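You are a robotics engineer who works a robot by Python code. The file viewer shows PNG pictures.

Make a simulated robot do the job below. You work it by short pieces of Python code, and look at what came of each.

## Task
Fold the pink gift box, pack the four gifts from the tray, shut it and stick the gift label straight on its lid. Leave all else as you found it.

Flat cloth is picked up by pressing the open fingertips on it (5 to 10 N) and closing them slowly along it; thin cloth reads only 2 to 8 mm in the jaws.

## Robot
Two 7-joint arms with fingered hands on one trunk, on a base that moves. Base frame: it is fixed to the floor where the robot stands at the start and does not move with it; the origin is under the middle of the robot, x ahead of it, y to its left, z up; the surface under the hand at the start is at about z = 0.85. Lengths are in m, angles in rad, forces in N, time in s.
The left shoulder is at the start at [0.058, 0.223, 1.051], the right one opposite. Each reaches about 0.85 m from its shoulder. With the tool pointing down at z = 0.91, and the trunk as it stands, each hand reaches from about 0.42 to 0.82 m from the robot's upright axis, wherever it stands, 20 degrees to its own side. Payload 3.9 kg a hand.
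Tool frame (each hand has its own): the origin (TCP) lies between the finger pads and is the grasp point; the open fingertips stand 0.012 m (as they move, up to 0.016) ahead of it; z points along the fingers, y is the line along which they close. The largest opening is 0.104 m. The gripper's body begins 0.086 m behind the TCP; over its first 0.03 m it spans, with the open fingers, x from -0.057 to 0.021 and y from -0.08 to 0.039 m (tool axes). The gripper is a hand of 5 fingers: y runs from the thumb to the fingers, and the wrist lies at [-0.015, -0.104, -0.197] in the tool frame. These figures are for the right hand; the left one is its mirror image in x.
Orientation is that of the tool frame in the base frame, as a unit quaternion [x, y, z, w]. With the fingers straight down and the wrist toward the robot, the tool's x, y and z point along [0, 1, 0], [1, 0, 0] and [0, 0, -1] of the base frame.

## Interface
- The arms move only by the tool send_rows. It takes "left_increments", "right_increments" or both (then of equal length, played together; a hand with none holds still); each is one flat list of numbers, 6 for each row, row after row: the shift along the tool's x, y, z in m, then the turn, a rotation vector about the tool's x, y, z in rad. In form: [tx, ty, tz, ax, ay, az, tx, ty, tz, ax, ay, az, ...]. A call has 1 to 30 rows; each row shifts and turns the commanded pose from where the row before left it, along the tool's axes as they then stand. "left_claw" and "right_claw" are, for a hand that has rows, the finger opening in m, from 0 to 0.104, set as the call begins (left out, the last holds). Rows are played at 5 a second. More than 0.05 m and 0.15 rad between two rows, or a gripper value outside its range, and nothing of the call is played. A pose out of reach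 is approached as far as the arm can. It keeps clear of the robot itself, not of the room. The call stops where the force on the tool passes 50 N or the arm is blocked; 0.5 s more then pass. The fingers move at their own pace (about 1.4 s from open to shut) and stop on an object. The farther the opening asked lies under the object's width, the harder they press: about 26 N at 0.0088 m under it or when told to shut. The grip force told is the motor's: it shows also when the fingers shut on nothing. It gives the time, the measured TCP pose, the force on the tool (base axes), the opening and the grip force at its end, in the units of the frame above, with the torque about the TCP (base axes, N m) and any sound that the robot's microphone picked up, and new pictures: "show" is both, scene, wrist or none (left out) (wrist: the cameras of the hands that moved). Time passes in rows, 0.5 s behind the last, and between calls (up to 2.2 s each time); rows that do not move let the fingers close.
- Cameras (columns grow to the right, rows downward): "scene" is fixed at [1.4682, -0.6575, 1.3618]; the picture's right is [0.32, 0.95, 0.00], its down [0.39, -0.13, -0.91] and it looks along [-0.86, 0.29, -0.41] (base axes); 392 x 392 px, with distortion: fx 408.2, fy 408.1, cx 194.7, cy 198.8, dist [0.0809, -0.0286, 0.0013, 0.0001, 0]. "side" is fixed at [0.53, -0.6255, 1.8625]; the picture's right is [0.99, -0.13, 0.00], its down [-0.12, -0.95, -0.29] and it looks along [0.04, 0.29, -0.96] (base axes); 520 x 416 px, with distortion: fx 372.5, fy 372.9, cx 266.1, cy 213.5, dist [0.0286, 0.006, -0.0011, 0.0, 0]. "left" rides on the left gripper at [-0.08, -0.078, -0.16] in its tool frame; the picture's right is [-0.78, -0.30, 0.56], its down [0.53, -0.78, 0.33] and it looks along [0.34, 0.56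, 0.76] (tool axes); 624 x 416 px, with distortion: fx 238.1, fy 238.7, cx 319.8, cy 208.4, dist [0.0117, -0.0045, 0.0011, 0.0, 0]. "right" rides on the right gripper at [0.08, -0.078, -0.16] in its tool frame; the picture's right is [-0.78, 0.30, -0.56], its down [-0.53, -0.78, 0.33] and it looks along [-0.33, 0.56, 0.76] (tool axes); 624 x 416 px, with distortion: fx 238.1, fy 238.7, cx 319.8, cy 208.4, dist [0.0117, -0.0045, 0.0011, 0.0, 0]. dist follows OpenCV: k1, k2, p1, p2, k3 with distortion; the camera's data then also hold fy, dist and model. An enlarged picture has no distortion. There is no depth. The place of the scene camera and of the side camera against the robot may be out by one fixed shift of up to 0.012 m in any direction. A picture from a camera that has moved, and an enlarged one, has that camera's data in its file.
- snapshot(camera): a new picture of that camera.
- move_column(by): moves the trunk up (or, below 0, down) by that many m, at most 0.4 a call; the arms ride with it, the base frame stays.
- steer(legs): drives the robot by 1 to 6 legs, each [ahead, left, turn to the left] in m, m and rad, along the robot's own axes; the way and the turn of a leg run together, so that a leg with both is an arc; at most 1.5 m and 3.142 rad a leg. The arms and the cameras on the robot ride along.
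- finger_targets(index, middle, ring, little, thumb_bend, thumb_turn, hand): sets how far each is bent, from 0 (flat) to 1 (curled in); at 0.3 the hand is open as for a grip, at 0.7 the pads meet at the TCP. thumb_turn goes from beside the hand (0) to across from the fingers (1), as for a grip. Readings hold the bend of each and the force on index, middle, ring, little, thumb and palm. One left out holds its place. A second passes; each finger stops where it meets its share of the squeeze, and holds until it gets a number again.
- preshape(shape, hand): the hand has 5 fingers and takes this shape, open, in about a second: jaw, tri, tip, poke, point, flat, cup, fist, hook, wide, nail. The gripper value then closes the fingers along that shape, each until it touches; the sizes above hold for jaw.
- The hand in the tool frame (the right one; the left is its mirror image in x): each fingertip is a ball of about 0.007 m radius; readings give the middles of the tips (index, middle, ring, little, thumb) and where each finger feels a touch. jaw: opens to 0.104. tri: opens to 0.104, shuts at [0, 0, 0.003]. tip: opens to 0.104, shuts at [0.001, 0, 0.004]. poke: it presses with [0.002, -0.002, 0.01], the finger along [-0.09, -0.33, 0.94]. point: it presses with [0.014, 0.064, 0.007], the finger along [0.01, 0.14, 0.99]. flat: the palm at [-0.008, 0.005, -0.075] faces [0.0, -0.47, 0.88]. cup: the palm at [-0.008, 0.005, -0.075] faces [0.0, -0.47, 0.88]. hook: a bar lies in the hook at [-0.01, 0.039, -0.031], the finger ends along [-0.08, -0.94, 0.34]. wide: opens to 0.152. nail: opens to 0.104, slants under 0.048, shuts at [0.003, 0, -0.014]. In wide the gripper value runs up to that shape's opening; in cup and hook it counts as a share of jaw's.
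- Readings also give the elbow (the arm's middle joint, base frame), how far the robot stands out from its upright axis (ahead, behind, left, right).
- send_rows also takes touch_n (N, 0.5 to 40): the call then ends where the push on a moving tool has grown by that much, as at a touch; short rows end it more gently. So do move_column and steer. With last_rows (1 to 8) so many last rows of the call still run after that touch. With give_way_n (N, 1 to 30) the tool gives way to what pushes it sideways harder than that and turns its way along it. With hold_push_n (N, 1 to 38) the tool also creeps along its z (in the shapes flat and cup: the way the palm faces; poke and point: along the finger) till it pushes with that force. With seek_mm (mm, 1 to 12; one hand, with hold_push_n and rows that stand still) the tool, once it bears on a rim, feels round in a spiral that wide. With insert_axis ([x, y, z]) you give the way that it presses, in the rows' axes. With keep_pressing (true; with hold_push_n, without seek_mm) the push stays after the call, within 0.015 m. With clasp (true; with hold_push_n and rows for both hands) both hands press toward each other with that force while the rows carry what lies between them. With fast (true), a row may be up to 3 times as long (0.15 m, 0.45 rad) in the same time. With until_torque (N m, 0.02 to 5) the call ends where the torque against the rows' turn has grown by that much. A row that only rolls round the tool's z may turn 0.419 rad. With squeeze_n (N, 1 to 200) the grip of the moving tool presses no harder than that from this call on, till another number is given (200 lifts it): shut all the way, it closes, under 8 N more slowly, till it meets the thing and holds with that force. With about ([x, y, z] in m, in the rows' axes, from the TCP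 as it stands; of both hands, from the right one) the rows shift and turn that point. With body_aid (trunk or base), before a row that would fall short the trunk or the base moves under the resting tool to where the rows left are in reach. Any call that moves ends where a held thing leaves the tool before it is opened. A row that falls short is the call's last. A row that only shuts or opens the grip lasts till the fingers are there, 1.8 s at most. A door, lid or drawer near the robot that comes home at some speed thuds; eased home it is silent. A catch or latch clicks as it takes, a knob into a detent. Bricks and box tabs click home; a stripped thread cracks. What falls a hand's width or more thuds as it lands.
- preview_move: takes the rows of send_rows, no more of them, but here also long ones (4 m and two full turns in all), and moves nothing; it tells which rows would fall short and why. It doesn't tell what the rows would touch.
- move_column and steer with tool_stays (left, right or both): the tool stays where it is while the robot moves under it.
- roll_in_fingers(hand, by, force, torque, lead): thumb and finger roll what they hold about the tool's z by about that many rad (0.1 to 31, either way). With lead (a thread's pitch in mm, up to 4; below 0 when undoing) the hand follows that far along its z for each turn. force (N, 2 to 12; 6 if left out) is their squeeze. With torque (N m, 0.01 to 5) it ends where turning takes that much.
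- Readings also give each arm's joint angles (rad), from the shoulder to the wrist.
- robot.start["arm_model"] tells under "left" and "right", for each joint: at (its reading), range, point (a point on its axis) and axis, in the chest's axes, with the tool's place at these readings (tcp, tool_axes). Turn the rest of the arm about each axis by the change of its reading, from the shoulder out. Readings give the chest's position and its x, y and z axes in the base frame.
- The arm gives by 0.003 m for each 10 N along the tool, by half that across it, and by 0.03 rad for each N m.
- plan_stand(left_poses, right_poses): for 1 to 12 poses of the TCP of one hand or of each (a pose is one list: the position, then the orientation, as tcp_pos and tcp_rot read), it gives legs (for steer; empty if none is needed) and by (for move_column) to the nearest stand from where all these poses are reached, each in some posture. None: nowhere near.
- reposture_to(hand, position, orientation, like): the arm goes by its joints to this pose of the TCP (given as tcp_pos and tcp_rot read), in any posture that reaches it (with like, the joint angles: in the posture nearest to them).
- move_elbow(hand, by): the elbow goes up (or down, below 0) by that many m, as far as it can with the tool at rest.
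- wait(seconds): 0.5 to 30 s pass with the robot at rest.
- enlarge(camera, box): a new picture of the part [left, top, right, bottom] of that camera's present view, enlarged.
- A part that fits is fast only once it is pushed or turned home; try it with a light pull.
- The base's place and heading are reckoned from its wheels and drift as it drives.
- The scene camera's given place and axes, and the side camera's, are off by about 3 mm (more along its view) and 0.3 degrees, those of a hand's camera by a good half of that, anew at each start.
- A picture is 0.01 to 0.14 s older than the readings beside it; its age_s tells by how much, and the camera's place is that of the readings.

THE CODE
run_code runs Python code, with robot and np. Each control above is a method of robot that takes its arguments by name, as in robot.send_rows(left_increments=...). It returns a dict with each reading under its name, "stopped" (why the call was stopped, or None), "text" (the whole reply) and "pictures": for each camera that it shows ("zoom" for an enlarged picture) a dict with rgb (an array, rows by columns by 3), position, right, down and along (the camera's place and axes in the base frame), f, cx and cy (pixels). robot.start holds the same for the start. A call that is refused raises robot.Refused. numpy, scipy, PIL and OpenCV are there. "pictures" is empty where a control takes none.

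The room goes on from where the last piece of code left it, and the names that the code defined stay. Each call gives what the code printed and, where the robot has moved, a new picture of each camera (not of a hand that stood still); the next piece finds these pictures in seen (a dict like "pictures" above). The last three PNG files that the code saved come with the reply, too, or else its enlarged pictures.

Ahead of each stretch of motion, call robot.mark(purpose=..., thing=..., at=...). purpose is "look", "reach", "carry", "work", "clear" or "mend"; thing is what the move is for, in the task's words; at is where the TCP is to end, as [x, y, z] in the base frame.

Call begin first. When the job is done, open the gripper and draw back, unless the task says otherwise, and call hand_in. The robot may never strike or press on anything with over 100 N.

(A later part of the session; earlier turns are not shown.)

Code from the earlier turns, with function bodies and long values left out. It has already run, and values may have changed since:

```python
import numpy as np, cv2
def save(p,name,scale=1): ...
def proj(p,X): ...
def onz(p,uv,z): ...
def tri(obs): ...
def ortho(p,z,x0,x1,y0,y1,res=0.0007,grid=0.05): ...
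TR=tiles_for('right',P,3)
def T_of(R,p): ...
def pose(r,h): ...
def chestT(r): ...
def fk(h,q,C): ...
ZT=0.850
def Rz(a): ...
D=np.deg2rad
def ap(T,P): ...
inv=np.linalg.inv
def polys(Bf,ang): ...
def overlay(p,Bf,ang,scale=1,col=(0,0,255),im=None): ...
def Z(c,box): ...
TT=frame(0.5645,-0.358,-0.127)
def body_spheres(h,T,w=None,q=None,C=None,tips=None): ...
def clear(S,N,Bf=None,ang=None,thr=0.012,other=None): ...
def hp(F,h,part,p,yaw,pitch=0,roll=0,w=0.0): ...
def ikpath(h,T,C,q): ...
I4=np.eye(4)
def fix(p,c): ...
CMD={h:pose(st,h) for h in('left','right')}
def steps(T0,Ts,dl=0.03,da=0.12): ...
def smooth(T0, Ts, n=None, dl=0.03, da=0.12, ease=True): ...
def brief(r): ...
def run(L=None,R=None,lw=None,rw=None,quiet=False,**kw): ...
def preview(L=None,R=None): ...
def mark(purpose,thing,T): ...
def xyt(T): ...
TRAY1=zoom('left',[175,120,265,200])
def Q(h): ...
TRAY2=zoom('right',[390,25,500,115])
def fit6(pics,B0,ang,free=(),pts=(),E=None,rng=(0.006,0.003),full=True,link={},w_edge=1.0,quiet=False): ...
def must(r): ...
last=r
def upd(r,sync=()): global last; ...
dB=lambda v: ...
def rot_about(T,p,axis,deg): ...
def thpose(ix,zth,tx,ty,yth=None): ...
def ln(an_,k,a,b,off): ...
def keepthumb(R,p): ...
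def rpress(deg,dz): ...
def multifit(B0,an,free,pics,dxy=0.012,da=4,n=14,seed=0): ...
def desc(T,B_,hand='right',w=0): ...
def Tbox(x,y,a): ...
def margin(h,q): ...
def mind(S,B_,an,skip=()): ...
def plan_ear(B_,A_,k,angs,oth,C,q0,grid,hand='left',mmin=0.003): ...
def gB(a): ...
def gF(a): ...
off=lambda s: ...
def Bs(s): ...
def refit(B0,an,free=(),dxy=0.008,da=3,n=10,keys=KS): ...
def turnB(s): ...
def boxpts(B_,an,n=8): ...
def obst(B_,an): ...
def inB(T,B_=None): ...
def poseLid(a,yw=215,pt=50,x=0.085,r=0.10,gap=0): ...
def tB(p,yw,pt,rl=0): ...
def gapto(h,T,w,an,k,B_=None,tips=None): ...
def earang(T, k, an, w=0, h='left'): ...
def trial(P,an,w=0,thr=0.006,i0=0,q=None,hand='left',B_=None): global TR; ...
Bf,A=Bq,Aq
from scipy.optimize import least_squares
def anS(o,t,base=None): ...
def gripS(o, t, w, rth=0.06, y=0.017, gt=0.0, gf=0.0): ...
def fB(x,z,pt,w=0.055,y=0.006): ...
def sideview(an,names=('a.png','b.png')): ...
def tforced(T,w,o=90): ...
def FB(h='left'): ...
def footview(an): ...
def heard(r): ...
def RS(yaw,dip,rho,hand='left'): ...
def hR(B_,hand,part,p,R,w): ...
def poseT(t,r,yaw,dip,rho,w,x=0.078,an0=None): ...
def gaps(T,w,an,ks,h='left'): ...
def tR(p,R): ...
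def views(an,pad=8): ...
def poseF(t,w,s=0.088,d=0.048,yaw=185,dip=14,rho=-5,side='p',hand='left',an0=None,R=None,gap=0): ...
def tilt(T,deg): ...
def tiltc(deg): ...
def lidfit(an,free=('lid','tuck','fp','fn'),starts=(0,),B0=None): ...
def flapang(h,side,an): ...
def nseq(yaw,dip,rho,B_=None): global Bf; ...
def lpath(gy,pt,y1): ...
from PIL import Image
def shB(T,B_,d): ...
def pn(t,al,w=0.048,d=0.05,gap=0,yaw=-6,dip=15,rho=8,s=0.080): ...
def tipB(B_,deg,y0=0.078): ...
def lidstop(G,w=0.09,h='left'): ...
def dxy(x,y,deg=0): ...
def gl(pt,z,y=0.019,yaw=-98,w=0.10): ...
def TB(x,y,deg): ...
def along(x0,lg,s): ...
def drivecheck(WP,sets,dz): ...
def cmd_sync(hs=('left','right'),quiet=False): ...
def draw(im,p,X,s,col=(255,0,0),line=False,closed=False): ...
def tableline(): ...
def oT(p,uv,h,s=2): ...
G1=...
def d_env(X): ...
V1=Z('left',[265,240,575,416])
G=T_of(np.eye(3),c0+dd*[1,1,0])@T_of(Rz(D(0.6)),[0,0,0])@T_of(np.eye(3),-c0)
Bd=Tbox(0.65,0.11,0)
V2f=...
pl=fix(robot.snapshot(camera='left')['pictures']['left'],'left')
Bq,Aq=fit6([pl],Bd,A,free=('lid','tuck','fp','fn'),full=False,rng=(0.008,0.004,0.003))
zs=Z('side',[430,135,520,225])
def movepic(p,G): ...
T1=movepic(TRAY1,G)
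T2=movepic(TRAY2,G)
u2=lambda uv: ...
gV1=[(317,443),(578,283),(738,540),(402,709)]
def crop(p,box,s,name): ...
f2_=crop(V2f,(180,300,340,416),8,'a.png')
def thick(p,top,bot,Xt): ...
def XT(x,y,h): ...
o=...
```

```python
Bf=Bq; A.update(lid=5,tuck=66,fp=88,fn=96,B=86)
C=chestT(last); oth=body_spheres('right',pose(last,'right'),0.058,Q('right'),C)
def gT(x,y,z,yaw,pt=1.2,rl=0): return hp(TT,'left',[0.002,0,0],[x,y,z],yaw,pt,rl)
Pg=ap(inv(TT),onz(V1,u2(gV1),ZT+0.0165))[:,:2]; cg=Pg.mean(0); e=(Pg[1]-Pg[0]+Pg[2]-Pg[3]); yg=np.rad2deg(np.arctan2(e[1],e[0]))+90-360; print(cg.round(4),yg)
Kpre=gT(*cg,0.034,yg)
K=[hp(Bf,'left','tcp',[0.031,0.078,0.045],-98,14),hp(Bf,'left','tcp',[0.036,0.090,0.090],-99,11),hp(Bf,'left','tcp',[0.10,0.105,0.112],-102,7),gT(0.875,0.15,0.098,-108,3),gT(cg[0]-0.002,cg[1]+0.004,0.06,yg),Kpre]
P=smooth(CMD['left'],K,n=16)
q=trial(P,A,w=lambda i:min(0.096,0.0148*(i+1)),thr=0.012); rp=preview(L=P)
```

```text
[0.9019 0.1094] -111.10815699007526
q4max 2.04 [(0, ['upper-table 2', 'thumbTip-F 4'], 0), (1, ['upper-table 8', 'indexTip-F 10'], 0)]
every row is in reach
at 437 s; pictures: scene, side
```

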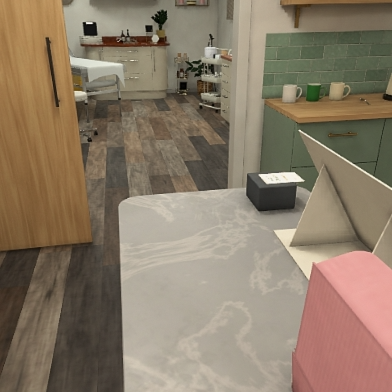

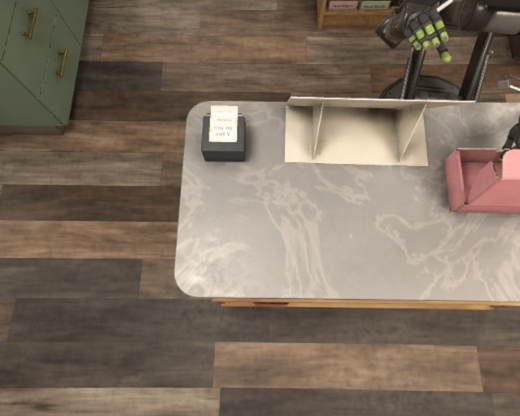

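```python
print(ap(inv(TT),last['left_elbow']).round(3),ap(inv(TT),np.array(fk('left',Q('left'),C)[1])).round(3))
q=Q('left')
for T in P[::3]+[gT(*cg,0.016,yg)]+steps(Kpre,[hp(Bf,'left','tcp',[0.05,0.07,0.11],-95,8),hp(Bf,'left','tcp',[-0.03,0,0.016],-92,1)])[::3]:
    q,e,_=ikpath('left',T,C,q); print(ap(inv(TT),fk('left',q,C)[1][3]).round(3),q.round(2))
```

```text
[0.959 0.417 0.044] [[0.943 0.65  0.279]
 [1.012 0.64  0.279]
 [1.001 0.576 0.205]
 [0.958 0.419 0.043]
 [0.877 0.382 0.086]
 [0.717 0.333 0.205]
 [0.711 0.291 0.17 ]]
[0.96  0.41  0.051] [ 0.84 -0.02 -0.86  1.77 -0.08 -1.68  0.81]
[0.964 0.385 0.078] [ 0.95 -0.   -0.81  1.85  0.09 -1.85  0.77]
[1.03  0.376 0.085] [ 0.96  0.2  -0.72  2.02  0.33 -1.91  0.74]
[1.108 0.38  0.103] [ 0.97  0.44 -0.65  1.99  0.56 -1.77  0.67]
[1.148 0.386 0.121] [ 1.    0.57 -0.67  1.83  0.71 -1.57  0.54]
[1.159 0.397 0.115] [ 0.96  0.61 -0.73  1.72  0.72 -1.4   0.47]
[1.161 0.402 0.11 ] [ 0.93  0.62 -0.75  1.71  0.71 -1.35  0.48]
[1.148 0.388 0.119] [ 0.99  0.58 -0.78  1.76  0.68 -1.44  0.58]
[1.097 0.359 0.133] [ 1.11  0.43 -0.93  1.81  0.55 -1.59  0.86]
[1.033 0.334 0.164] [ 1.25  0.24 -1.09  1.77  0.49 -1.72  1.11]
[0.978 0.33  0.177] [ 1.31  0.08 -1.2   1.5   0.48 -1.63  1.19]
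[0.913 0.341 0.186] [ 1.34 -0.12 -1.28  1.02  0.53 -1.4   1.15]
at 437 s; pictures: none, as the robot has not moved
```

```python
mark('reach','green gift (sheet masks)',gT(*cg,0.017,yg))
r=robot.move_elbow(hand='left',by=0.11); upd(r); brief(r); print(ap(inv(TT),r['left_elbow']).round(3)); cmd_sync(('left',))
C=chestT(last)
P=[CMD['left']]+smooth(CMD['left'],K,n=16)
q=trial(P[1:],A,w=lambda i:min(0.096,0.0148*(i+2)),thr=0.008); rp=preview(L=P)
if 'every row' in rp['text'] and not [t for t in TR if t[0]>0]:
    r=run(L=P,lw=0.096); print(ap(inv(TT),r['left_elbow']).round(3))
    V3f=fix(robot.snapshot(camera='left')['pictures']['left'],'left')
    im=cv2.resize(V3f['rgb'],None,fx=2,fy=2,interpolation=cv2.INTER_CUBIC); draw(im,V3f,ap(TT,np.c_[Pg,np.full(4,0.0165)]),2,line=True,closed=True); Image.fromarray(overlay(V3f,Bf,A,2,im=im)).save('a.png')
```

```text
t 438.1 stopped=None
 l p[ 1.2771 -0.2747  0.8865] err 0.8mm/0.3deg F[0.8, 0.0, -0.6] w0.0000 g26.1 ff[14.9, 4.6, 2.6, 0.0, 22.1, 0.1] q[ 1.2  0.2 -1.3  1.8  0.3 -1.6  1.4]
 r p[ 1.0096 -0.1162  1.1729] err 1.5mm/0.2deg F[-0.4, 0.2, -0.2] w0.0574 g0.0 ff[0.0, 0.0, 0.0, 0.0, 0.1, 0.0] q[ 0.1  0.4  0.5  2.4  0.5 -0.3  0.8]
[1.015 0.336 0.151]
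left cmd-meas [-0.4  0.7 -0.1] 0.25 deg
q4max 2.04 []
every row is in reach
t 443.6 stopped=None
 l p[ 1.4852 -0.3753  0.8839] err 2.0mm/0.3deg F[0.6, 0.3, 0.1] w0.0957 g0.1 ff[0.0, 0.0, 0.0, 0.0, 0.0, 0.0] q[ 1.2  0.7 -1.   1.7  0.9 -1.2  0.6]
 r p[ 1.0107 -0.1168  1.1725] err 0.7mm/0.3deg F[-0.3, -0.3, 0.6] w0.0574 g0.0 ff[0.0, 0.1, 0.0, 0.0, 0.0, 0.1] q[ 0.1  0.4  0.5  2.4  0.5 -0.3  0.8]
   >> left joints allow a turn about the tool's z of: [2.269, -2.793]
[1.19  0.386 0.17 ]
at 444 s; pictures: scene, left, side, a.png
```

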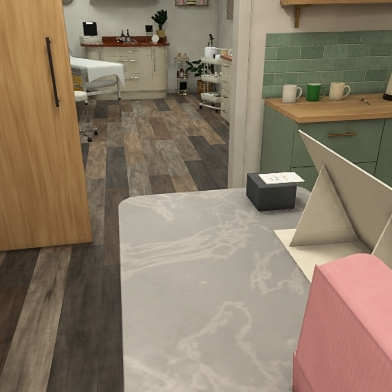

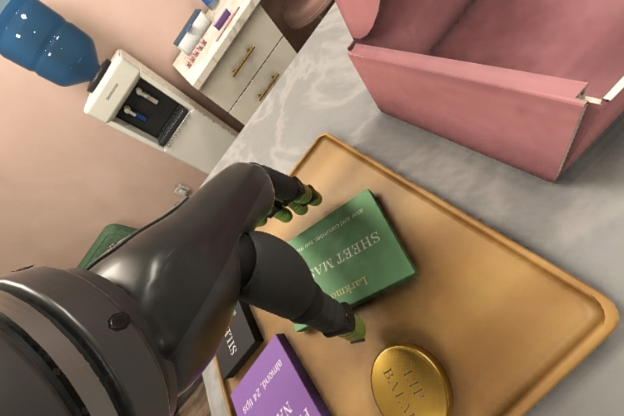

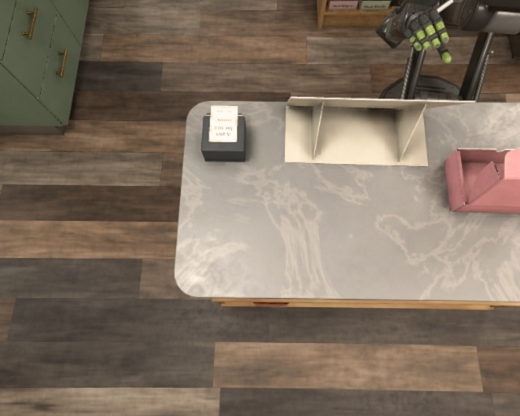

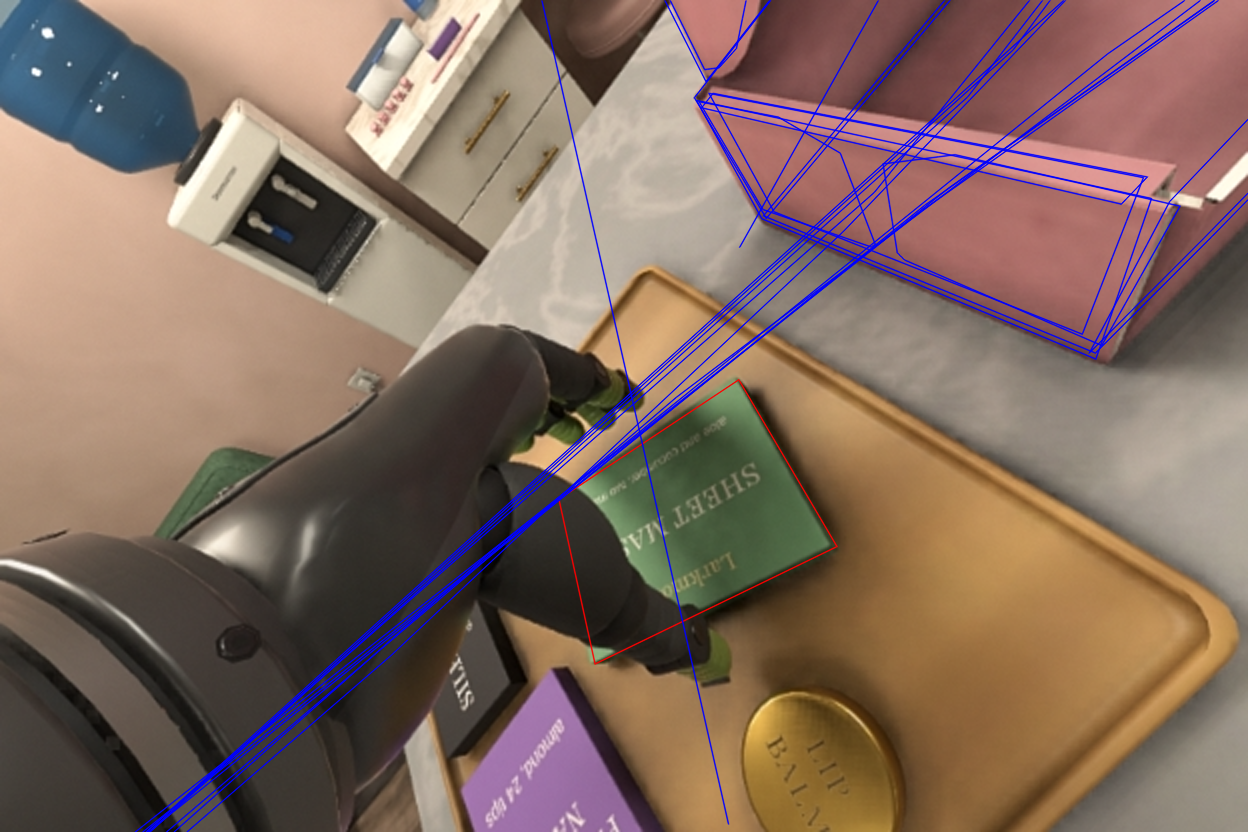

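```python
V3=Z('left',[190,270,470,416]); save(V3,'b.png',2)
def overlay(p,Bf,ang,scale=1,col=(0,0,255),im=None,keys=None):
    if im is None: im=cv2.resize(p['rgb'],None,fx=scale,fy=scale,interpolation=cv2.INTER_CUBIC)
    for k,P in polys(Bf,ang).items():
        if keys and k not in keys: continue
        for i in range(len(P)):
            s=np.linspace(0,1,12)[:,None]; X=P[i]*(1-s)+P[(i+1)%len(P)]*s; v=X-p['position']; ok=(v@np.array(p['along']))/np.linalg.norm(v,axis=1)>0.45
            uv=proj(p,X[ok]) if ok.sum()>1 else np.zeros((0,2)); uv=uv[(np.abs(uv)<4000).all(1)]
            if len(uv)>1: cv2.polylines(im,[np.round(((uv+0.5)*scale-0.5)*16).astype(np.int32)],False,col,1,cv2.LINE_AA,4)
    return im
Pd=[gT(*cg,z_,yg) for z_ in (0.029,0.024,0.021,0.019,0.017,0.015,0.013,0.011)]
r=run(L=Pd,touch_n=1.5); cmd_sync(('left',))
print(ap(inv(TT),ap(pose(r,'left'),r['left_fingertips'])).round(4),r.get('left_touch'))
```

```text
t 445.7 stopped=stopped in row 8 (left hand): the force on the tool changed by as much as was asked; the commanded pose now lies on the row's line, as far along as the tool got
 l p[ 1.4877 -0.3746  0.8666] err 5.6mm/0.3deg F[-0.4, -0.4, 0.8] w0.0957 g0.0 ff[0.0, 0.1, 0.0, 0.0, 0.9, 0.0] q[ 1.1  0.7 -1.1  1.7  0.8 -1.2  0.6]
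 r p[ 1.0106 -0.1166  1.1725] err 0.8mm/0.3deg F[0.1, 0.1, 0.3] w0.0574 g0.0 ff[0.0, 0.1, 0.1, 0.0, 0.0, 0.0] q[ 0.1  0.4  0.5  2.4  0.5 -0.3  0.8]
   >> left joints allow a turn about the tool's z of: [2.269, -2.793]
   >> stopped in row 8 (left hand): the force on the tool changed by as much as was asked; the commanded pose now lies on the row's line, as far along as the tool got
left cmd-meas [-0.4 -0.2 -0.6] 0.35 deg
[[0.8751 0.0608 0.0133]
 [0.8912 0.0548 0.0134]
 [0.9051 0.048  0.0176]
 [0.9219 0.0448 0.0354]
 [0.9204 0.1622 0.0121]] [None, None, None, None, [-0.0001, -0.0555, 0.0099]]
at 446 s; pictures: scene, left, side, b.png
```

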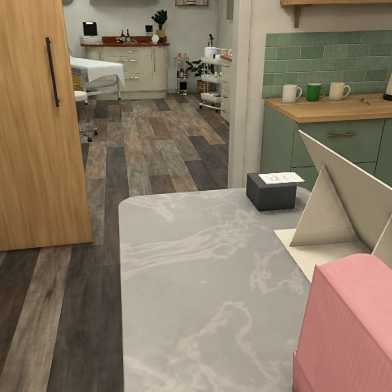

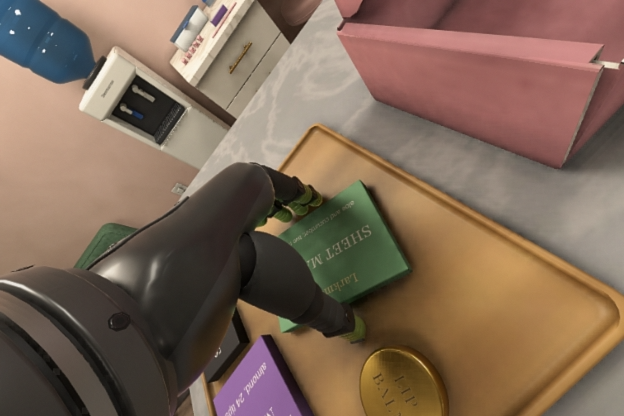

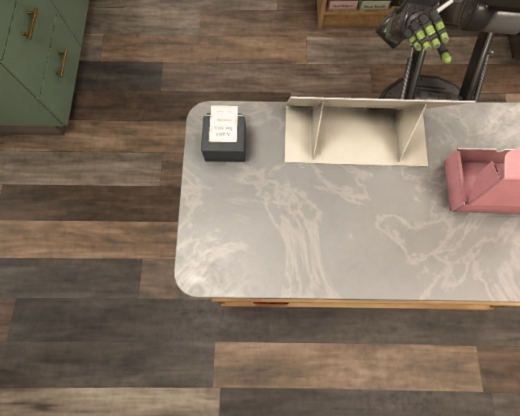

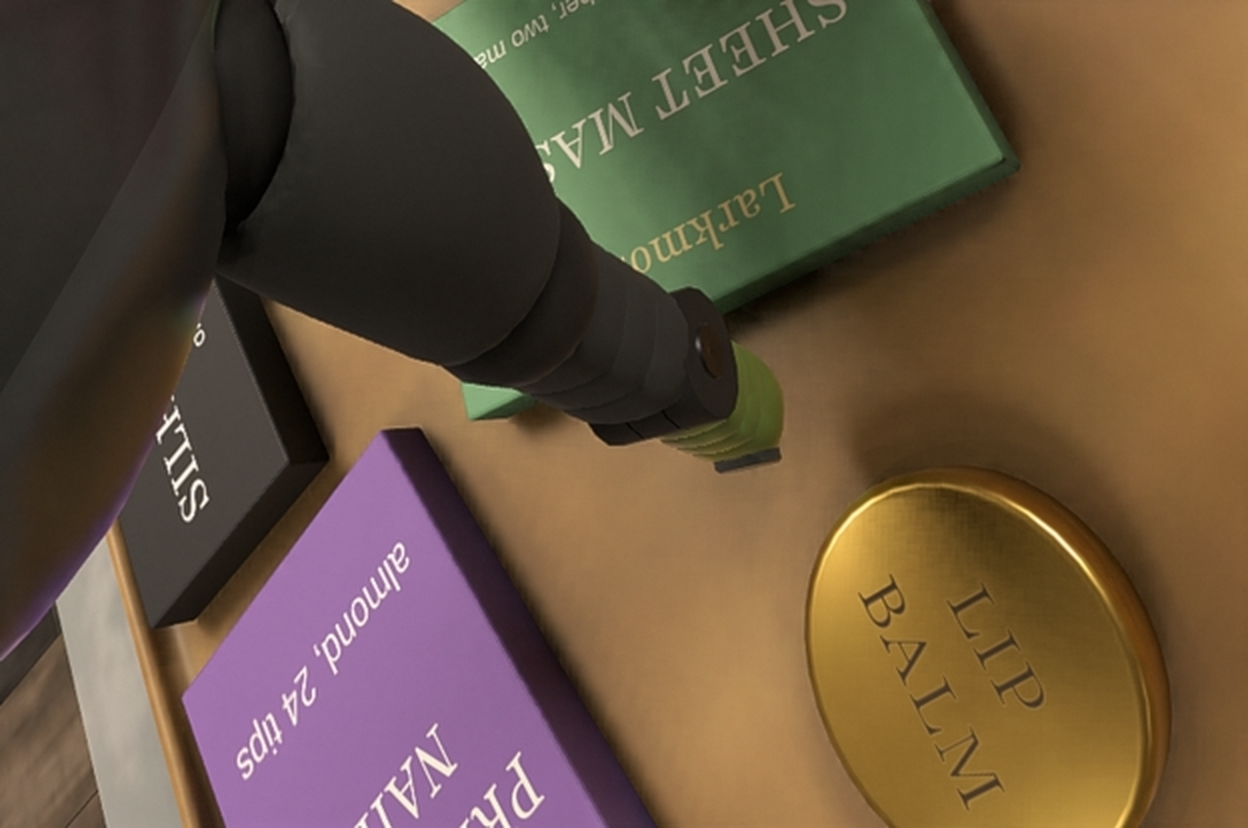

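```python
Tg=shB(CMD['left'],I4,[0,0,0.0008])
r=must(run(L=[Tg,Tg],lw=0.060,squeeze_n=14))
print(ap(inv(TT),ap(pose(r,'left'),r['left_fingertips'])).round(4),r.get('left_touch'))
pl=fix(robot.snapshot(camera='left')['pictures']['left'],'left'); zs=Z('side',[430,135,520,225])
B1,A1=fit6([pl,V3f],Bf,A,free=('fp',),full=False,rng=(0.008,0.004,0.003))
B2,A2=fit6([zs],Bf,A,free=('lid','fn','B','F'),full=False,rng=(0.008,0.004,0.003))
print(np.round(xyt(inv(TT)@B1),4),np.round(xyt(inv(TT)@B2),4))
im=overlay(pl,B1,A1,2); draw(im,pl,ap(TT,np.c_[Pg,np.full(4,0.0165)]),2,line=True,closed=True); Image.fromarray(im).save('a.png'); Image.fromarray(overlay(zs,B2,A2,2)).save('b.png')
```

```text
t 446.8 stopped=None
 l p[ 1.4867 -0.3744  0.8668] err 0.7mm/0.3deg F[0.6, 1.8, 2.0] w0.0761 g14.6 ff[5.5, 3.4, 2.0, 0.0, 13.3, 0.0] q[ 1.1  0.7 -1.1  1.7  0.8 -1.2  0.6]
 r p[ 1.0115 -0.1161  1.1729] err 1.8mm/0.3deg F[0.0, 0.3, 0.7] w0.0574 g0.1 ff[0.0, 0.0, 0.0, 0.0, 0.1, 0.1] q[ 0.1  0.4  0.5  2.4  0.5 -0.3  0.8]
   >> left joints allow a turn about the tool's z of: [2.269, -2.793]
[[0.8787 0.0711 0.014 ]
 [0.8944 0.0654 0.0131]
 [0.9099 0.0587 0.0177]
 [0.924  0.0557 0.0294]
 [0.9167 0.153  0.0134]] [[-0.0054, 0.0391, 0.004], [0.011, 0.0396, 0.0032], [0.0281, 0.0379, 0.0003], None, [-0.0009, -0.042, 0.0055]]
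fit [ 1.233  -0.3379  0.85  ] zyx [-8.9 -0.   0. ] {'fp': 95.7} n [3, 3] med 0.01 pts 
fit [ 1.2348 -0.3442  0.85  ] zyx [-8.6 -0.   0. ] {'lid': 21.5, 'fn': 96.5, 'B': 77.4, 'F': 88.3} n [24] med 0.12 pts 
[ 0.6434  0.1165 -0.0362] [ 0.6459  0.1105 -0.0312]
at 447 s; pictures: scene, left, side, a.png, b.png
```

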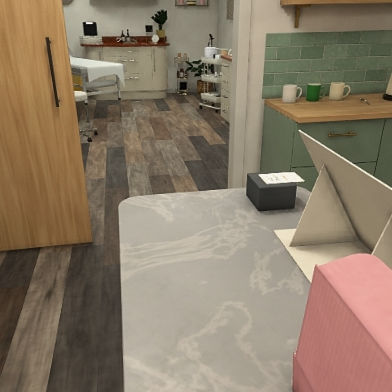

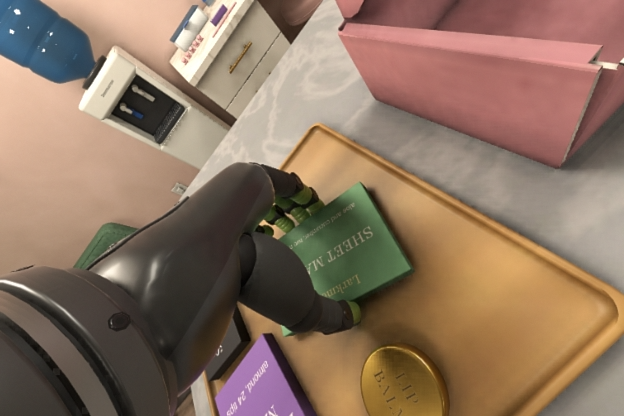

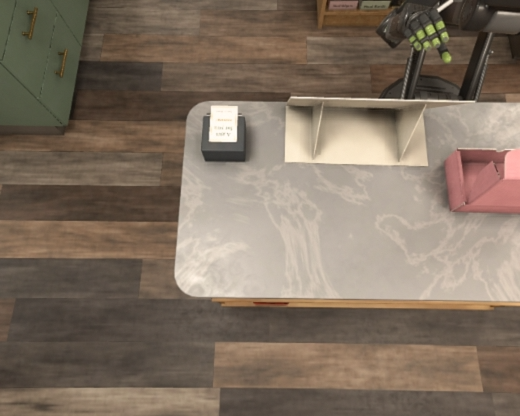

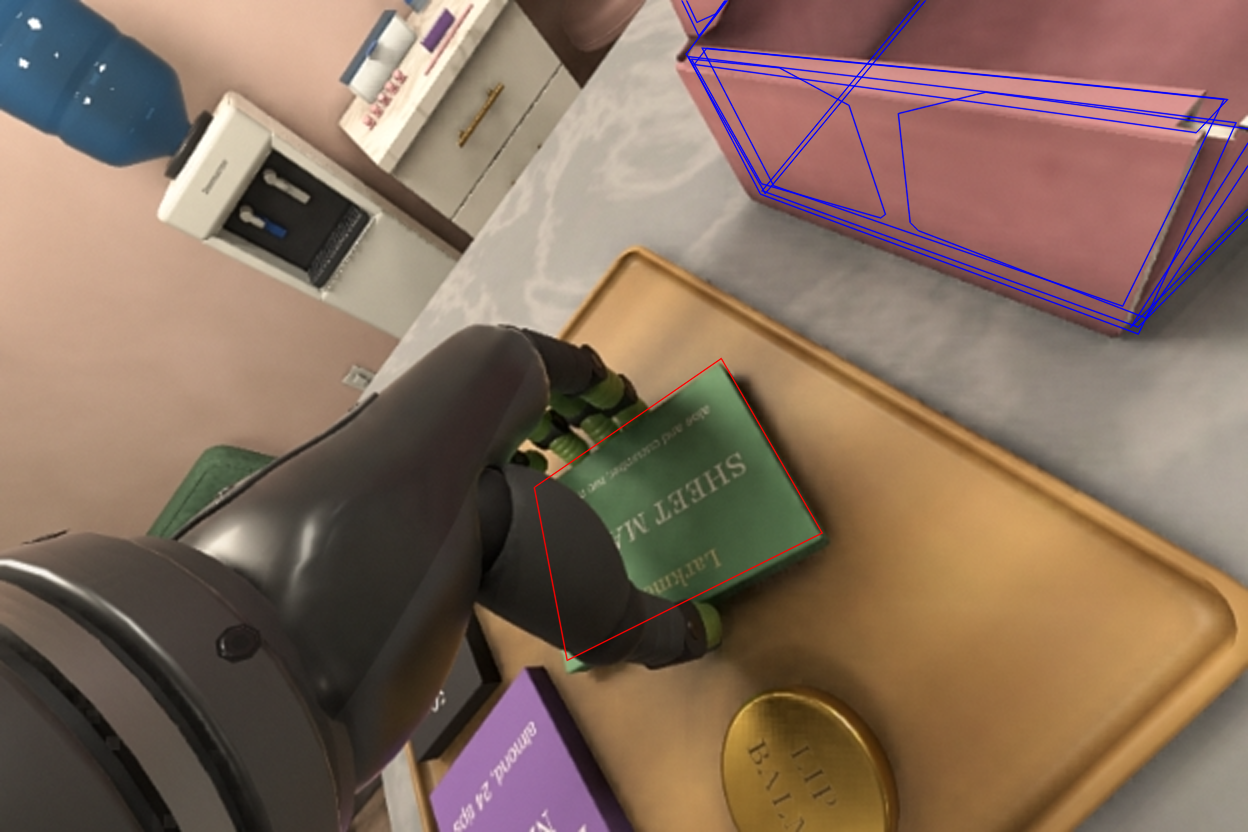

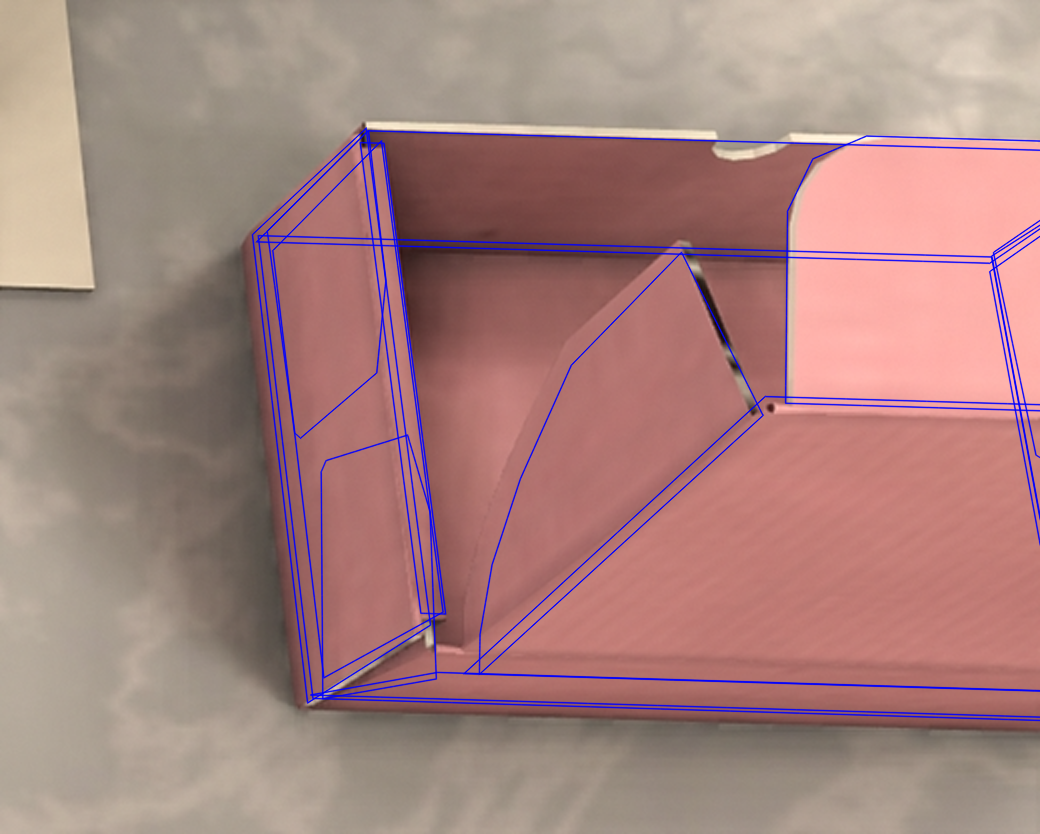

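```python
print(oT(pl,[(1122,335),(752,198)],0).tolist())
Bf=Tbox(0.6455,0.110,-2.0); A.update(lid=9,B=85,F=86,fp=88,fn=96)
def giftS(L,W,H=0.012,c=(0.002,-0.001),z0=0.0125):
    g=[[c[0]+x,c[1]+y,z0-zz,0] for x in np.linspace(-L/2,L/2,7) for y in np.linspace(-W/2,W/2,5) for zz in (0,H)]; return np.array(g)
def gtrial(P,g,B_=None,thr=0.008,an=None):
    out=[]
    for i,T in enumerate(P):
        c=clear(np.c_[ap(T,g[:,:3]),g[:,3]],['gift']*len(g),Bf if B_ is None else B_,A if an is None else an,thr)
        if c: out.append((i,c))
    print(out)
def bT(x,y,z,yaw=-90,pt=1.2,rl=0): return hp(Bf,'left',[0.002,0,0],[x,y,z],yaw,pt,rl)
cmd_sync(('left',)); T0=CMD['left']; C=chestT(last)
K=[shB(T0,I4,[0,0,0.03]),gT(0.885,0.165,0.095,-107,3),bT(0.12,0.098,0.113,-98,8),bT(0.02,0.062,0.112,-93,8),bT(-0.028,0.014,0.098,-90,5),bT(-0.034,0.004,0.055),bT(-0.034,0.004,0.0225)]
P=smooth(T0,K,n=22)+[bT(-0.034,0.004,0.0175),bT(-0.034,0.004,0.016)]
q=trial(P,A,w=0.076,thr=0.008,i0=2); gtrial(P[2:],giftS(0.11,0.08)); rp=preview(L=P)
print(gaps(P[-1],0.09,A,('F','B','lid','tuck','fn','fp')))
```

```text
[[0.764, 0.188], [0.76, 0.03]]
left cmd-meas [-0.  -0.3  0.2] 0.23 deg
q4max 2.07 [(22, ['thumbTip-table 7', 'thumbTip-floor 4'], 0), (23, ['thumbTip-table 5', 'thumbTip-floor 2'], 0)]
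[(19, ['gift-floor 6']), (20, ['gift-table 4', 'gift-floor 1']), (21, ['gift-table 3', 'gift-floor -0'])]
every row is in reach
{'F': 'thumbTip 13', 'B': 'middle 20', 'lid': 'ring 28', 'tuck': 'wrist 71', 'fn': 'palm 45', 'fp': 'palm 88'}
at 447 s; pictures: scene, side
```

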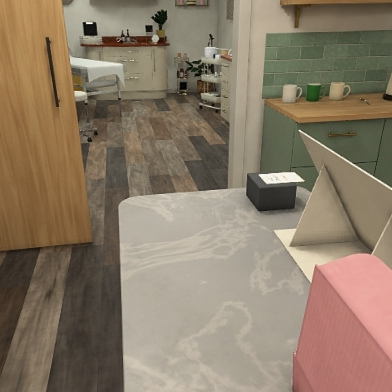

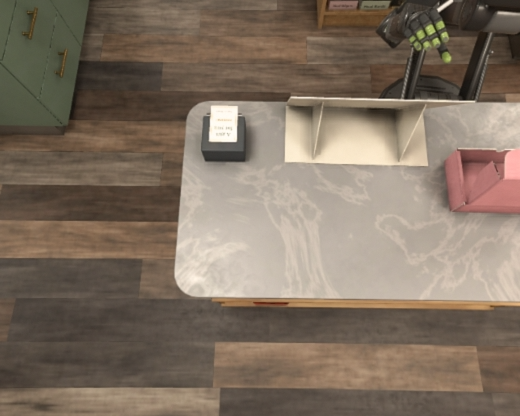

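```python
mark('carry','green gift (sheet masks)',P[-1])
r=run(L=P); print(r.get('left_touch'),ap(inv(TT),r['left_elbow']).round(3))
pl=fix(robot.snapshot(camera='left')['pictures']['left'],'left'); Image.fromarray(overlay(pl,Bf,A,2)).save('a.png')
```

```text
t 452.0 stopped=None
 l p[ 1.1993 -0.3353  0.8658] err 0.3mm/0.1deg F[0.5, -0.2, -0.1] w0.0747 g14.1 ff[6.2, 4.2, 2.3, 0.1, 12.7, 0.0] q[ 1.4 -0.1 -1.5  1.   0.7 -1.4  1.3]
 r p[ 1.0091 -0.1164  1.1727] err 1.6mm/0.3deg F[-0.3, 0.6, -0.2] w0.0574 g0.0 ff[0.0, 0.0, 0.0, 0.0, 0.0, 0.1] q[ 0.1  0.4  0.5  2.4  0.5 -0.3  0.8]
   >> left joints allow a turn about the tool's z of: [1.571, -0.524]
[[-0.0059, 0.0389, 0.0038], [0.01, 0.0384, 0.0043], [0.0275, 0.0396, -0.0005], None, [0.0006, -0.0398, 0.0022]] [0.913 0.334 0.217]
at 452 s; pictures: scene, left, side, a.png
```

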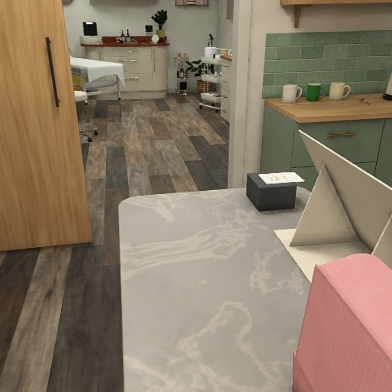

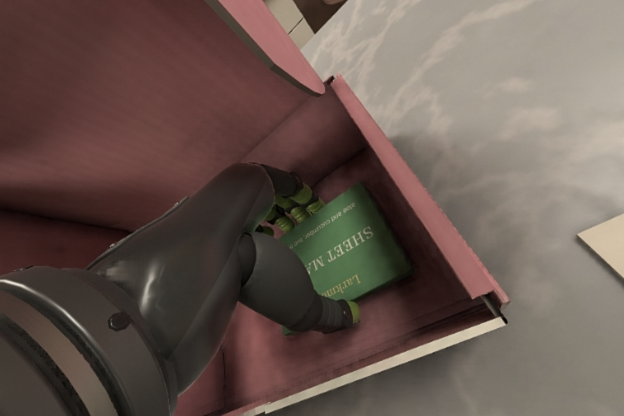

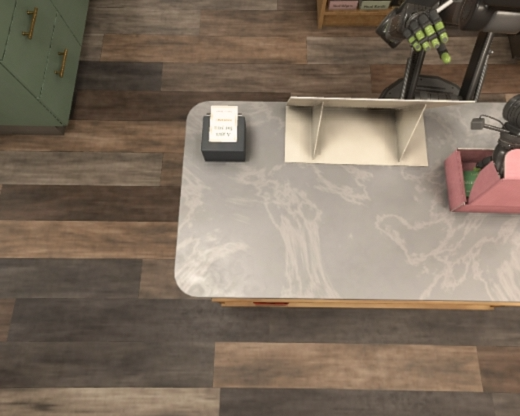

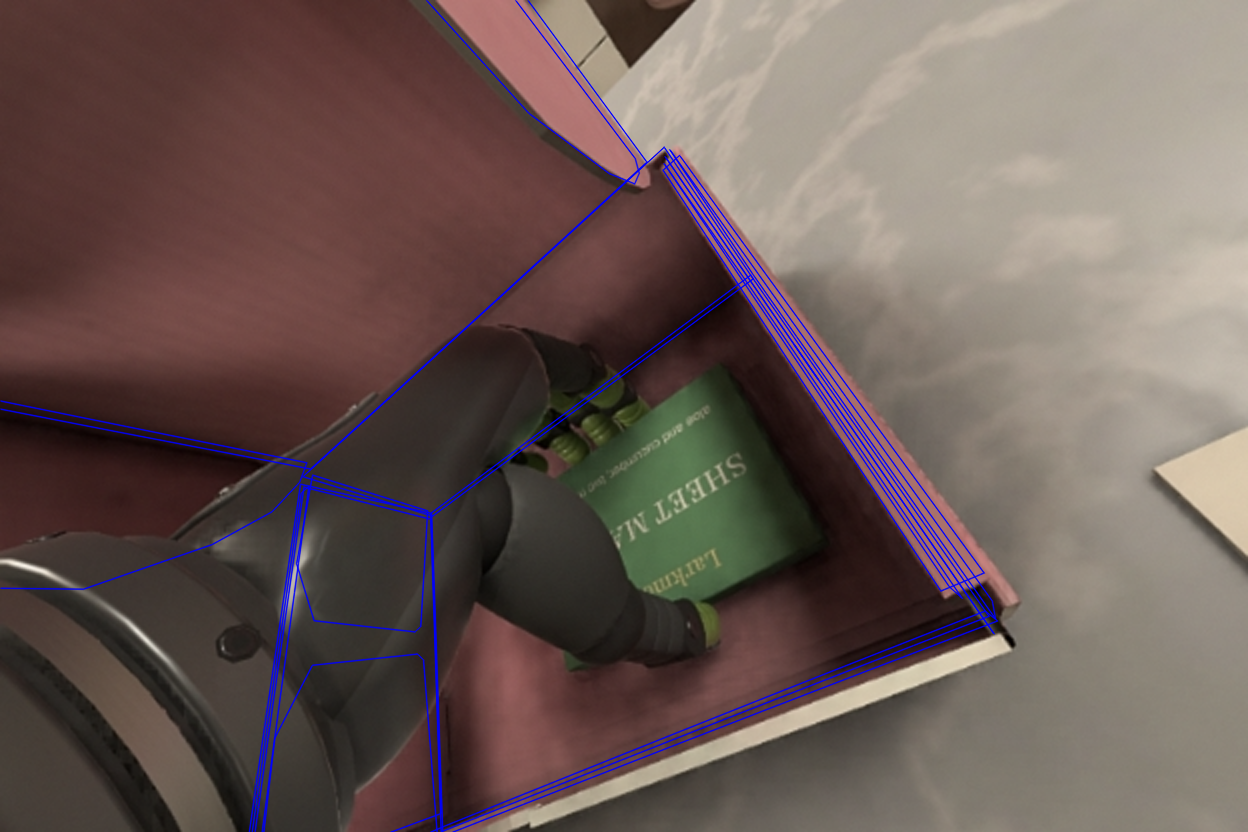

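```python
for nm,a,b in (('purple',(339,718),(384,431)),('purple bottom',(357,719),(421,429)),('black',(272,738),(290,463)),('black bottom',(288,741),(329,458)),('green',(738,540),(1006,160)),('green b',(742,548),(1018,170))):
    X_,res=tri([(V1,u2(a)),(V3,u2(b))]); print(nm,ap(inv(TT),X_).round(4),res)
for h in (0.018,0.02):
    print(h,'purple',oT(V3,[(384,431),(183,697),(218,827),(593,827)],h).tolist(),'black',oT(V3,[(290,463),(152,628),(216,282)],h).tolist())
for h in (0.010,0.013,0.016):
    print(h,'rim V3',oT(V3,[(107,535),(194,827)],h).tolist(),'rim V1',oT(V1,[(45,605),(122,827)],h).tolist(),'T1',oT(T1,[(490,340),(365,532)],h).tolist())
ang=np.array([(805,650),(830,545),(880,497),(930,484),(1000,500),(1080,570),(1140,680),(1152,760),(830,740),(880,815)])
for h in (0.016,0.019):
    Pt=oT(V3,ang,h); s=least_squares(lambda x:np.linalg.norm(Pt-x[:2],axis=1)-x[2],[0.92,0.2,0.022]); print(h,s.x.round(4),np.abs(s.fun).max().round(4))
f3=crop(V3,(0,240,160,414),6,'a.png'); f1=crop(V1,(0,230,160,414),6,'b.png')
```

```text
purple [0.9832 0.1162 0.0215] [0.0002 0.0002]
purple bottom [0.9837 0.1158 0.0102] [0.0001 0.0001]
black [1.0042 0.1056 0.0237] [0.0001 0.0001]
black bottom [1.0079 0.1029 0.0086] [0.0001 0.0001]
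green [ 0.8666  0.1594 -0.0095] [0.0008 0.0008]
green b [0.866  0.1654 0.0053] [0.0003 0.0003]
0.018 purple [[0.986, 0.114], [1.055, 0.118], [1.056, 0.141], [0.983, 0.185]] black [[1.009, 0.102], [1.058, 0.102], [1.009, 0.054]]
0.02 purple [[0.984, 0.115], [1.053, 0.119], [1.054, 0.142], [0.982, 0.186]] black [[1.007, 0.103], [1.056, 0.103], [1.007, 0.056]]
0.01 rim V3 [[1.073, 0.071], [1.071, 0.134]] rim V1 [[1.071, -0.003], [1.074, 0.078]] T1 [[1.078, 0.114], [1.077, 0.231]]
0.013 rim V3 [[1.069, 0.073], [1.068, 0.135]] rim V1 [[1.069, -0.001], [1.072, 0.079]] T1 [[1.071, 0.113], [1.07, 0.229]]
0.016 rim V3 [[1.066, 0.075], [1.064, 0.137]] rim V1 [[1.067, 0.002], [1.07, 0.081]] T1 [[1.064, 0.112], [1.063, 0.227]]
0.016 [0.9221 0.2051 0.0225] 0.0005
0.019 [0.9207 0.2052 0.0221] 0.0009
at 452 s; pictures: a.png, b.png
```

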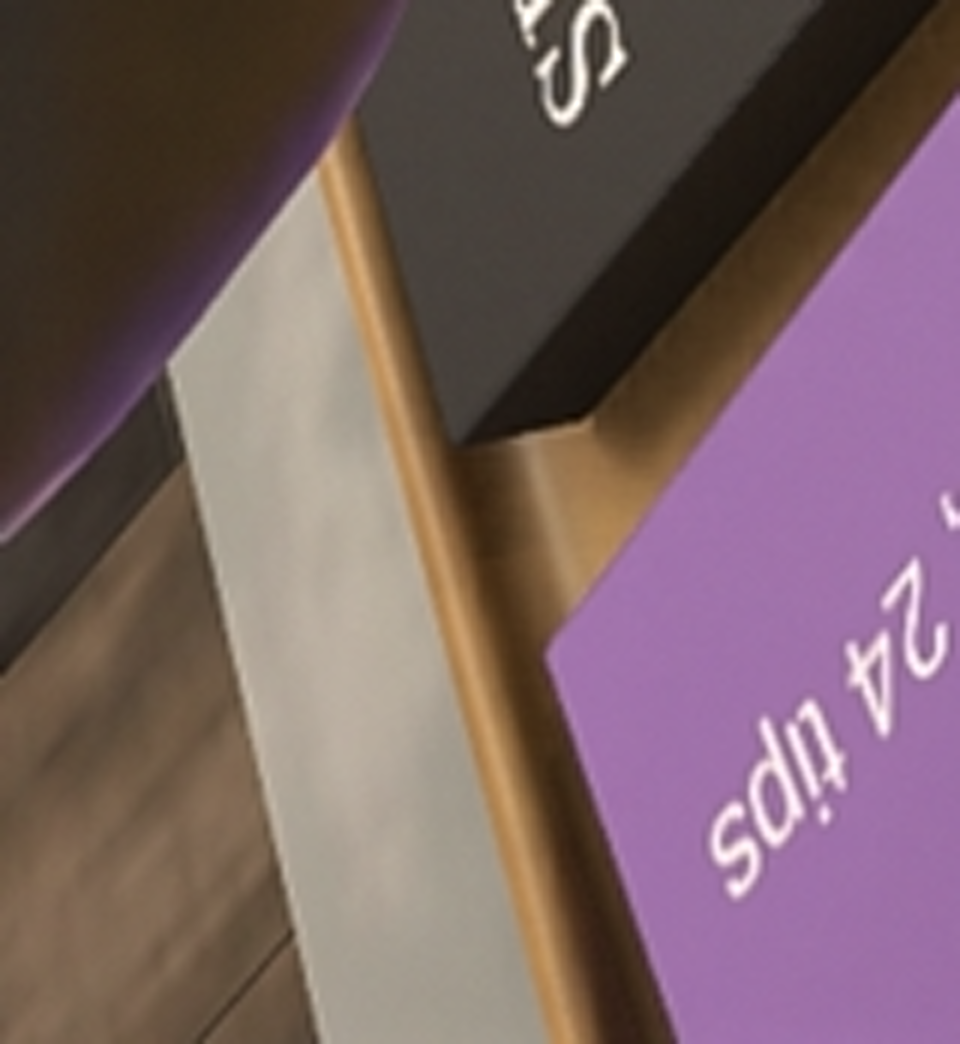

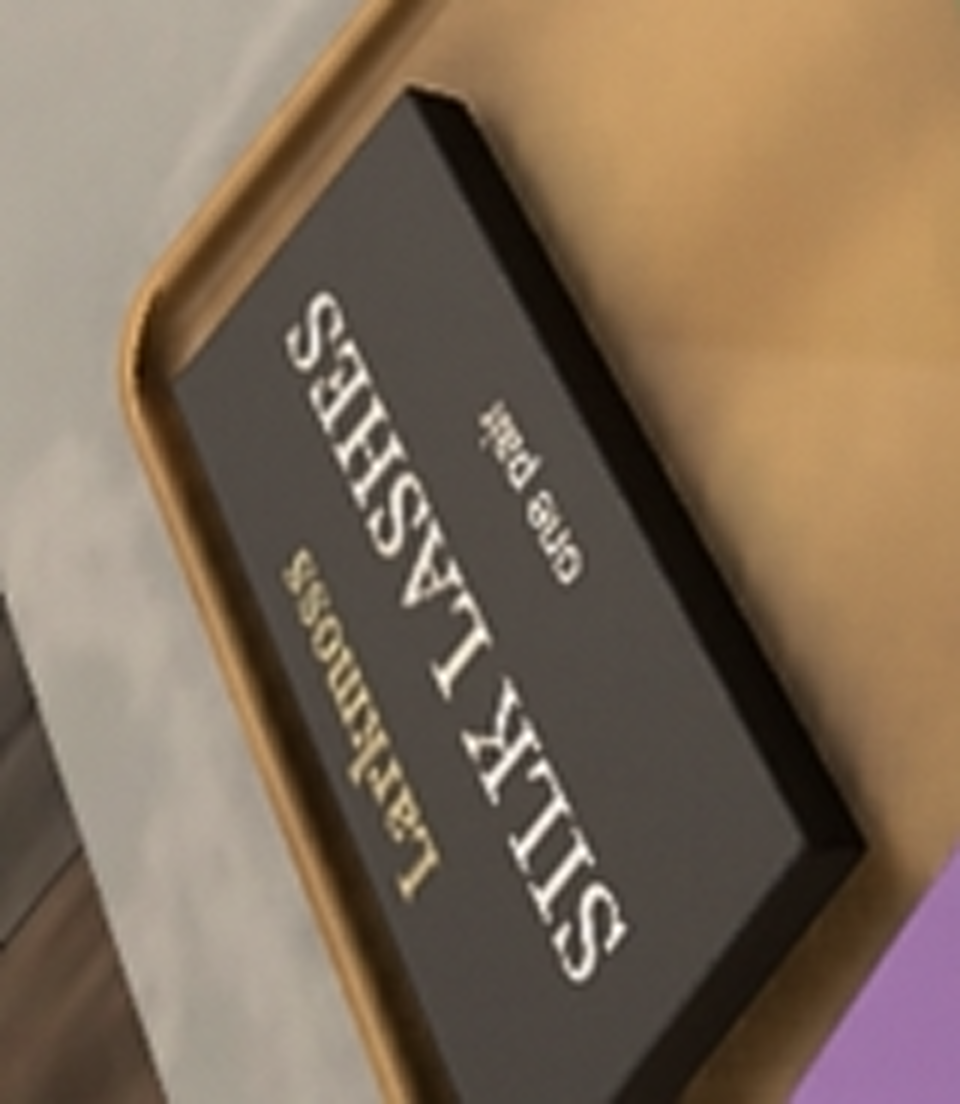

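```python
def thT(x,y,z,yaw,w,pt=1.2,rl=0): return hp(TT,'left','thumb',[x,y,z],yaw,pt,rl,w=w)
cmd_sync(('left',),quiet=True); T0=CMD['left']
Kpre=thT(1.066,0.170,0.036,-177,0.078)
K=[bT(-0.034,0.004,0.05),bT(-0.026,0.016,0.098,-91,5),bT(0.025,0.064,0.112,-97,8),bT(0.13,0.100,0.112,-115,7),gT(0.93,0.19,0.09,-155,3),shB(Kpre,TT,[-0.005,0,0.018]),Kpre]
P=[T0]+smooth(T0,K,n=23)
q=trial(P,A,w=0.09,thr=0.008,i0=3); rp=preview(L=P)
if 'every row' in rp['text'] and not TR:
    mark('reach','purple gift (press-on nails)',thT(1.052,0.169,0.0125,-177,0.078))
    r=run(L=P,lw=0.090); print(ap(inv(TT),r['left_elbow']).round(3))
    V4f=fix(robot.snapshot(camera='left')['pictures']['left'],'left')
    def rectT(c,L,W,deg,h): return ap(TT@T_of(Rz(D(deg)),[c[0],c[1],h]),[[-W/2,-L/2,0],[W/2,-L/2,0],[W/2,L/2,0],[-W/2,L/2,0]])
    V4=Z('left',[230,150,500,400]); im=cv2.resize(V4['rgb'],None,fx=2,fy=2,interpolation=cv2.INTER_CUBIC)
    draw(im,V4,rectT((1.0173,0.166),0.1,0.07,3,0.0185),2,line=True,closed=True); draw(im,V4,rectT((1.0325,0.0535),0.099,0.049,0,0.0185),2,line=True,closed=True); draw(im,V4,ap(TT,[[1.07,y,0.013] for y in np.linspace(0,0.25,9)]),2,(0,0,255),line=True); Image.fromarray(im).save('a.png')
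```

```text
q4max 2.06 []
every row is in reach
t 458.7 stopped=None
 l p[ 1.6139 -0.331   0.8897] err 1.5mm/0.3deg F[-0.1, 1.1, 0.9] w0.0892 g0.1 ff[0.1, 0.0, 0.0, 0.1, 0.1, 0.0] q[ 1.4  1.  -1.3  1.5  2.  -1.2 -1.1]
 r p[ 1.0124 -0.1159  1.1738] err 2.9mm/0.3deg F[-0.9, 0.8, -0.1] w0.0574 g0.2 ff[0.0, 0.1, 0.0, 0.0, 0.1, 0.0] q[ 0.1  0.4  0.5  2.4  0.5 -0.3  0.8]
   >> left joints allow a turn about the tool's z of: [2.094, -3.665]
[1.262 0.431 0.234]
at 459 s; pictures: scene, left, side, a.png
```

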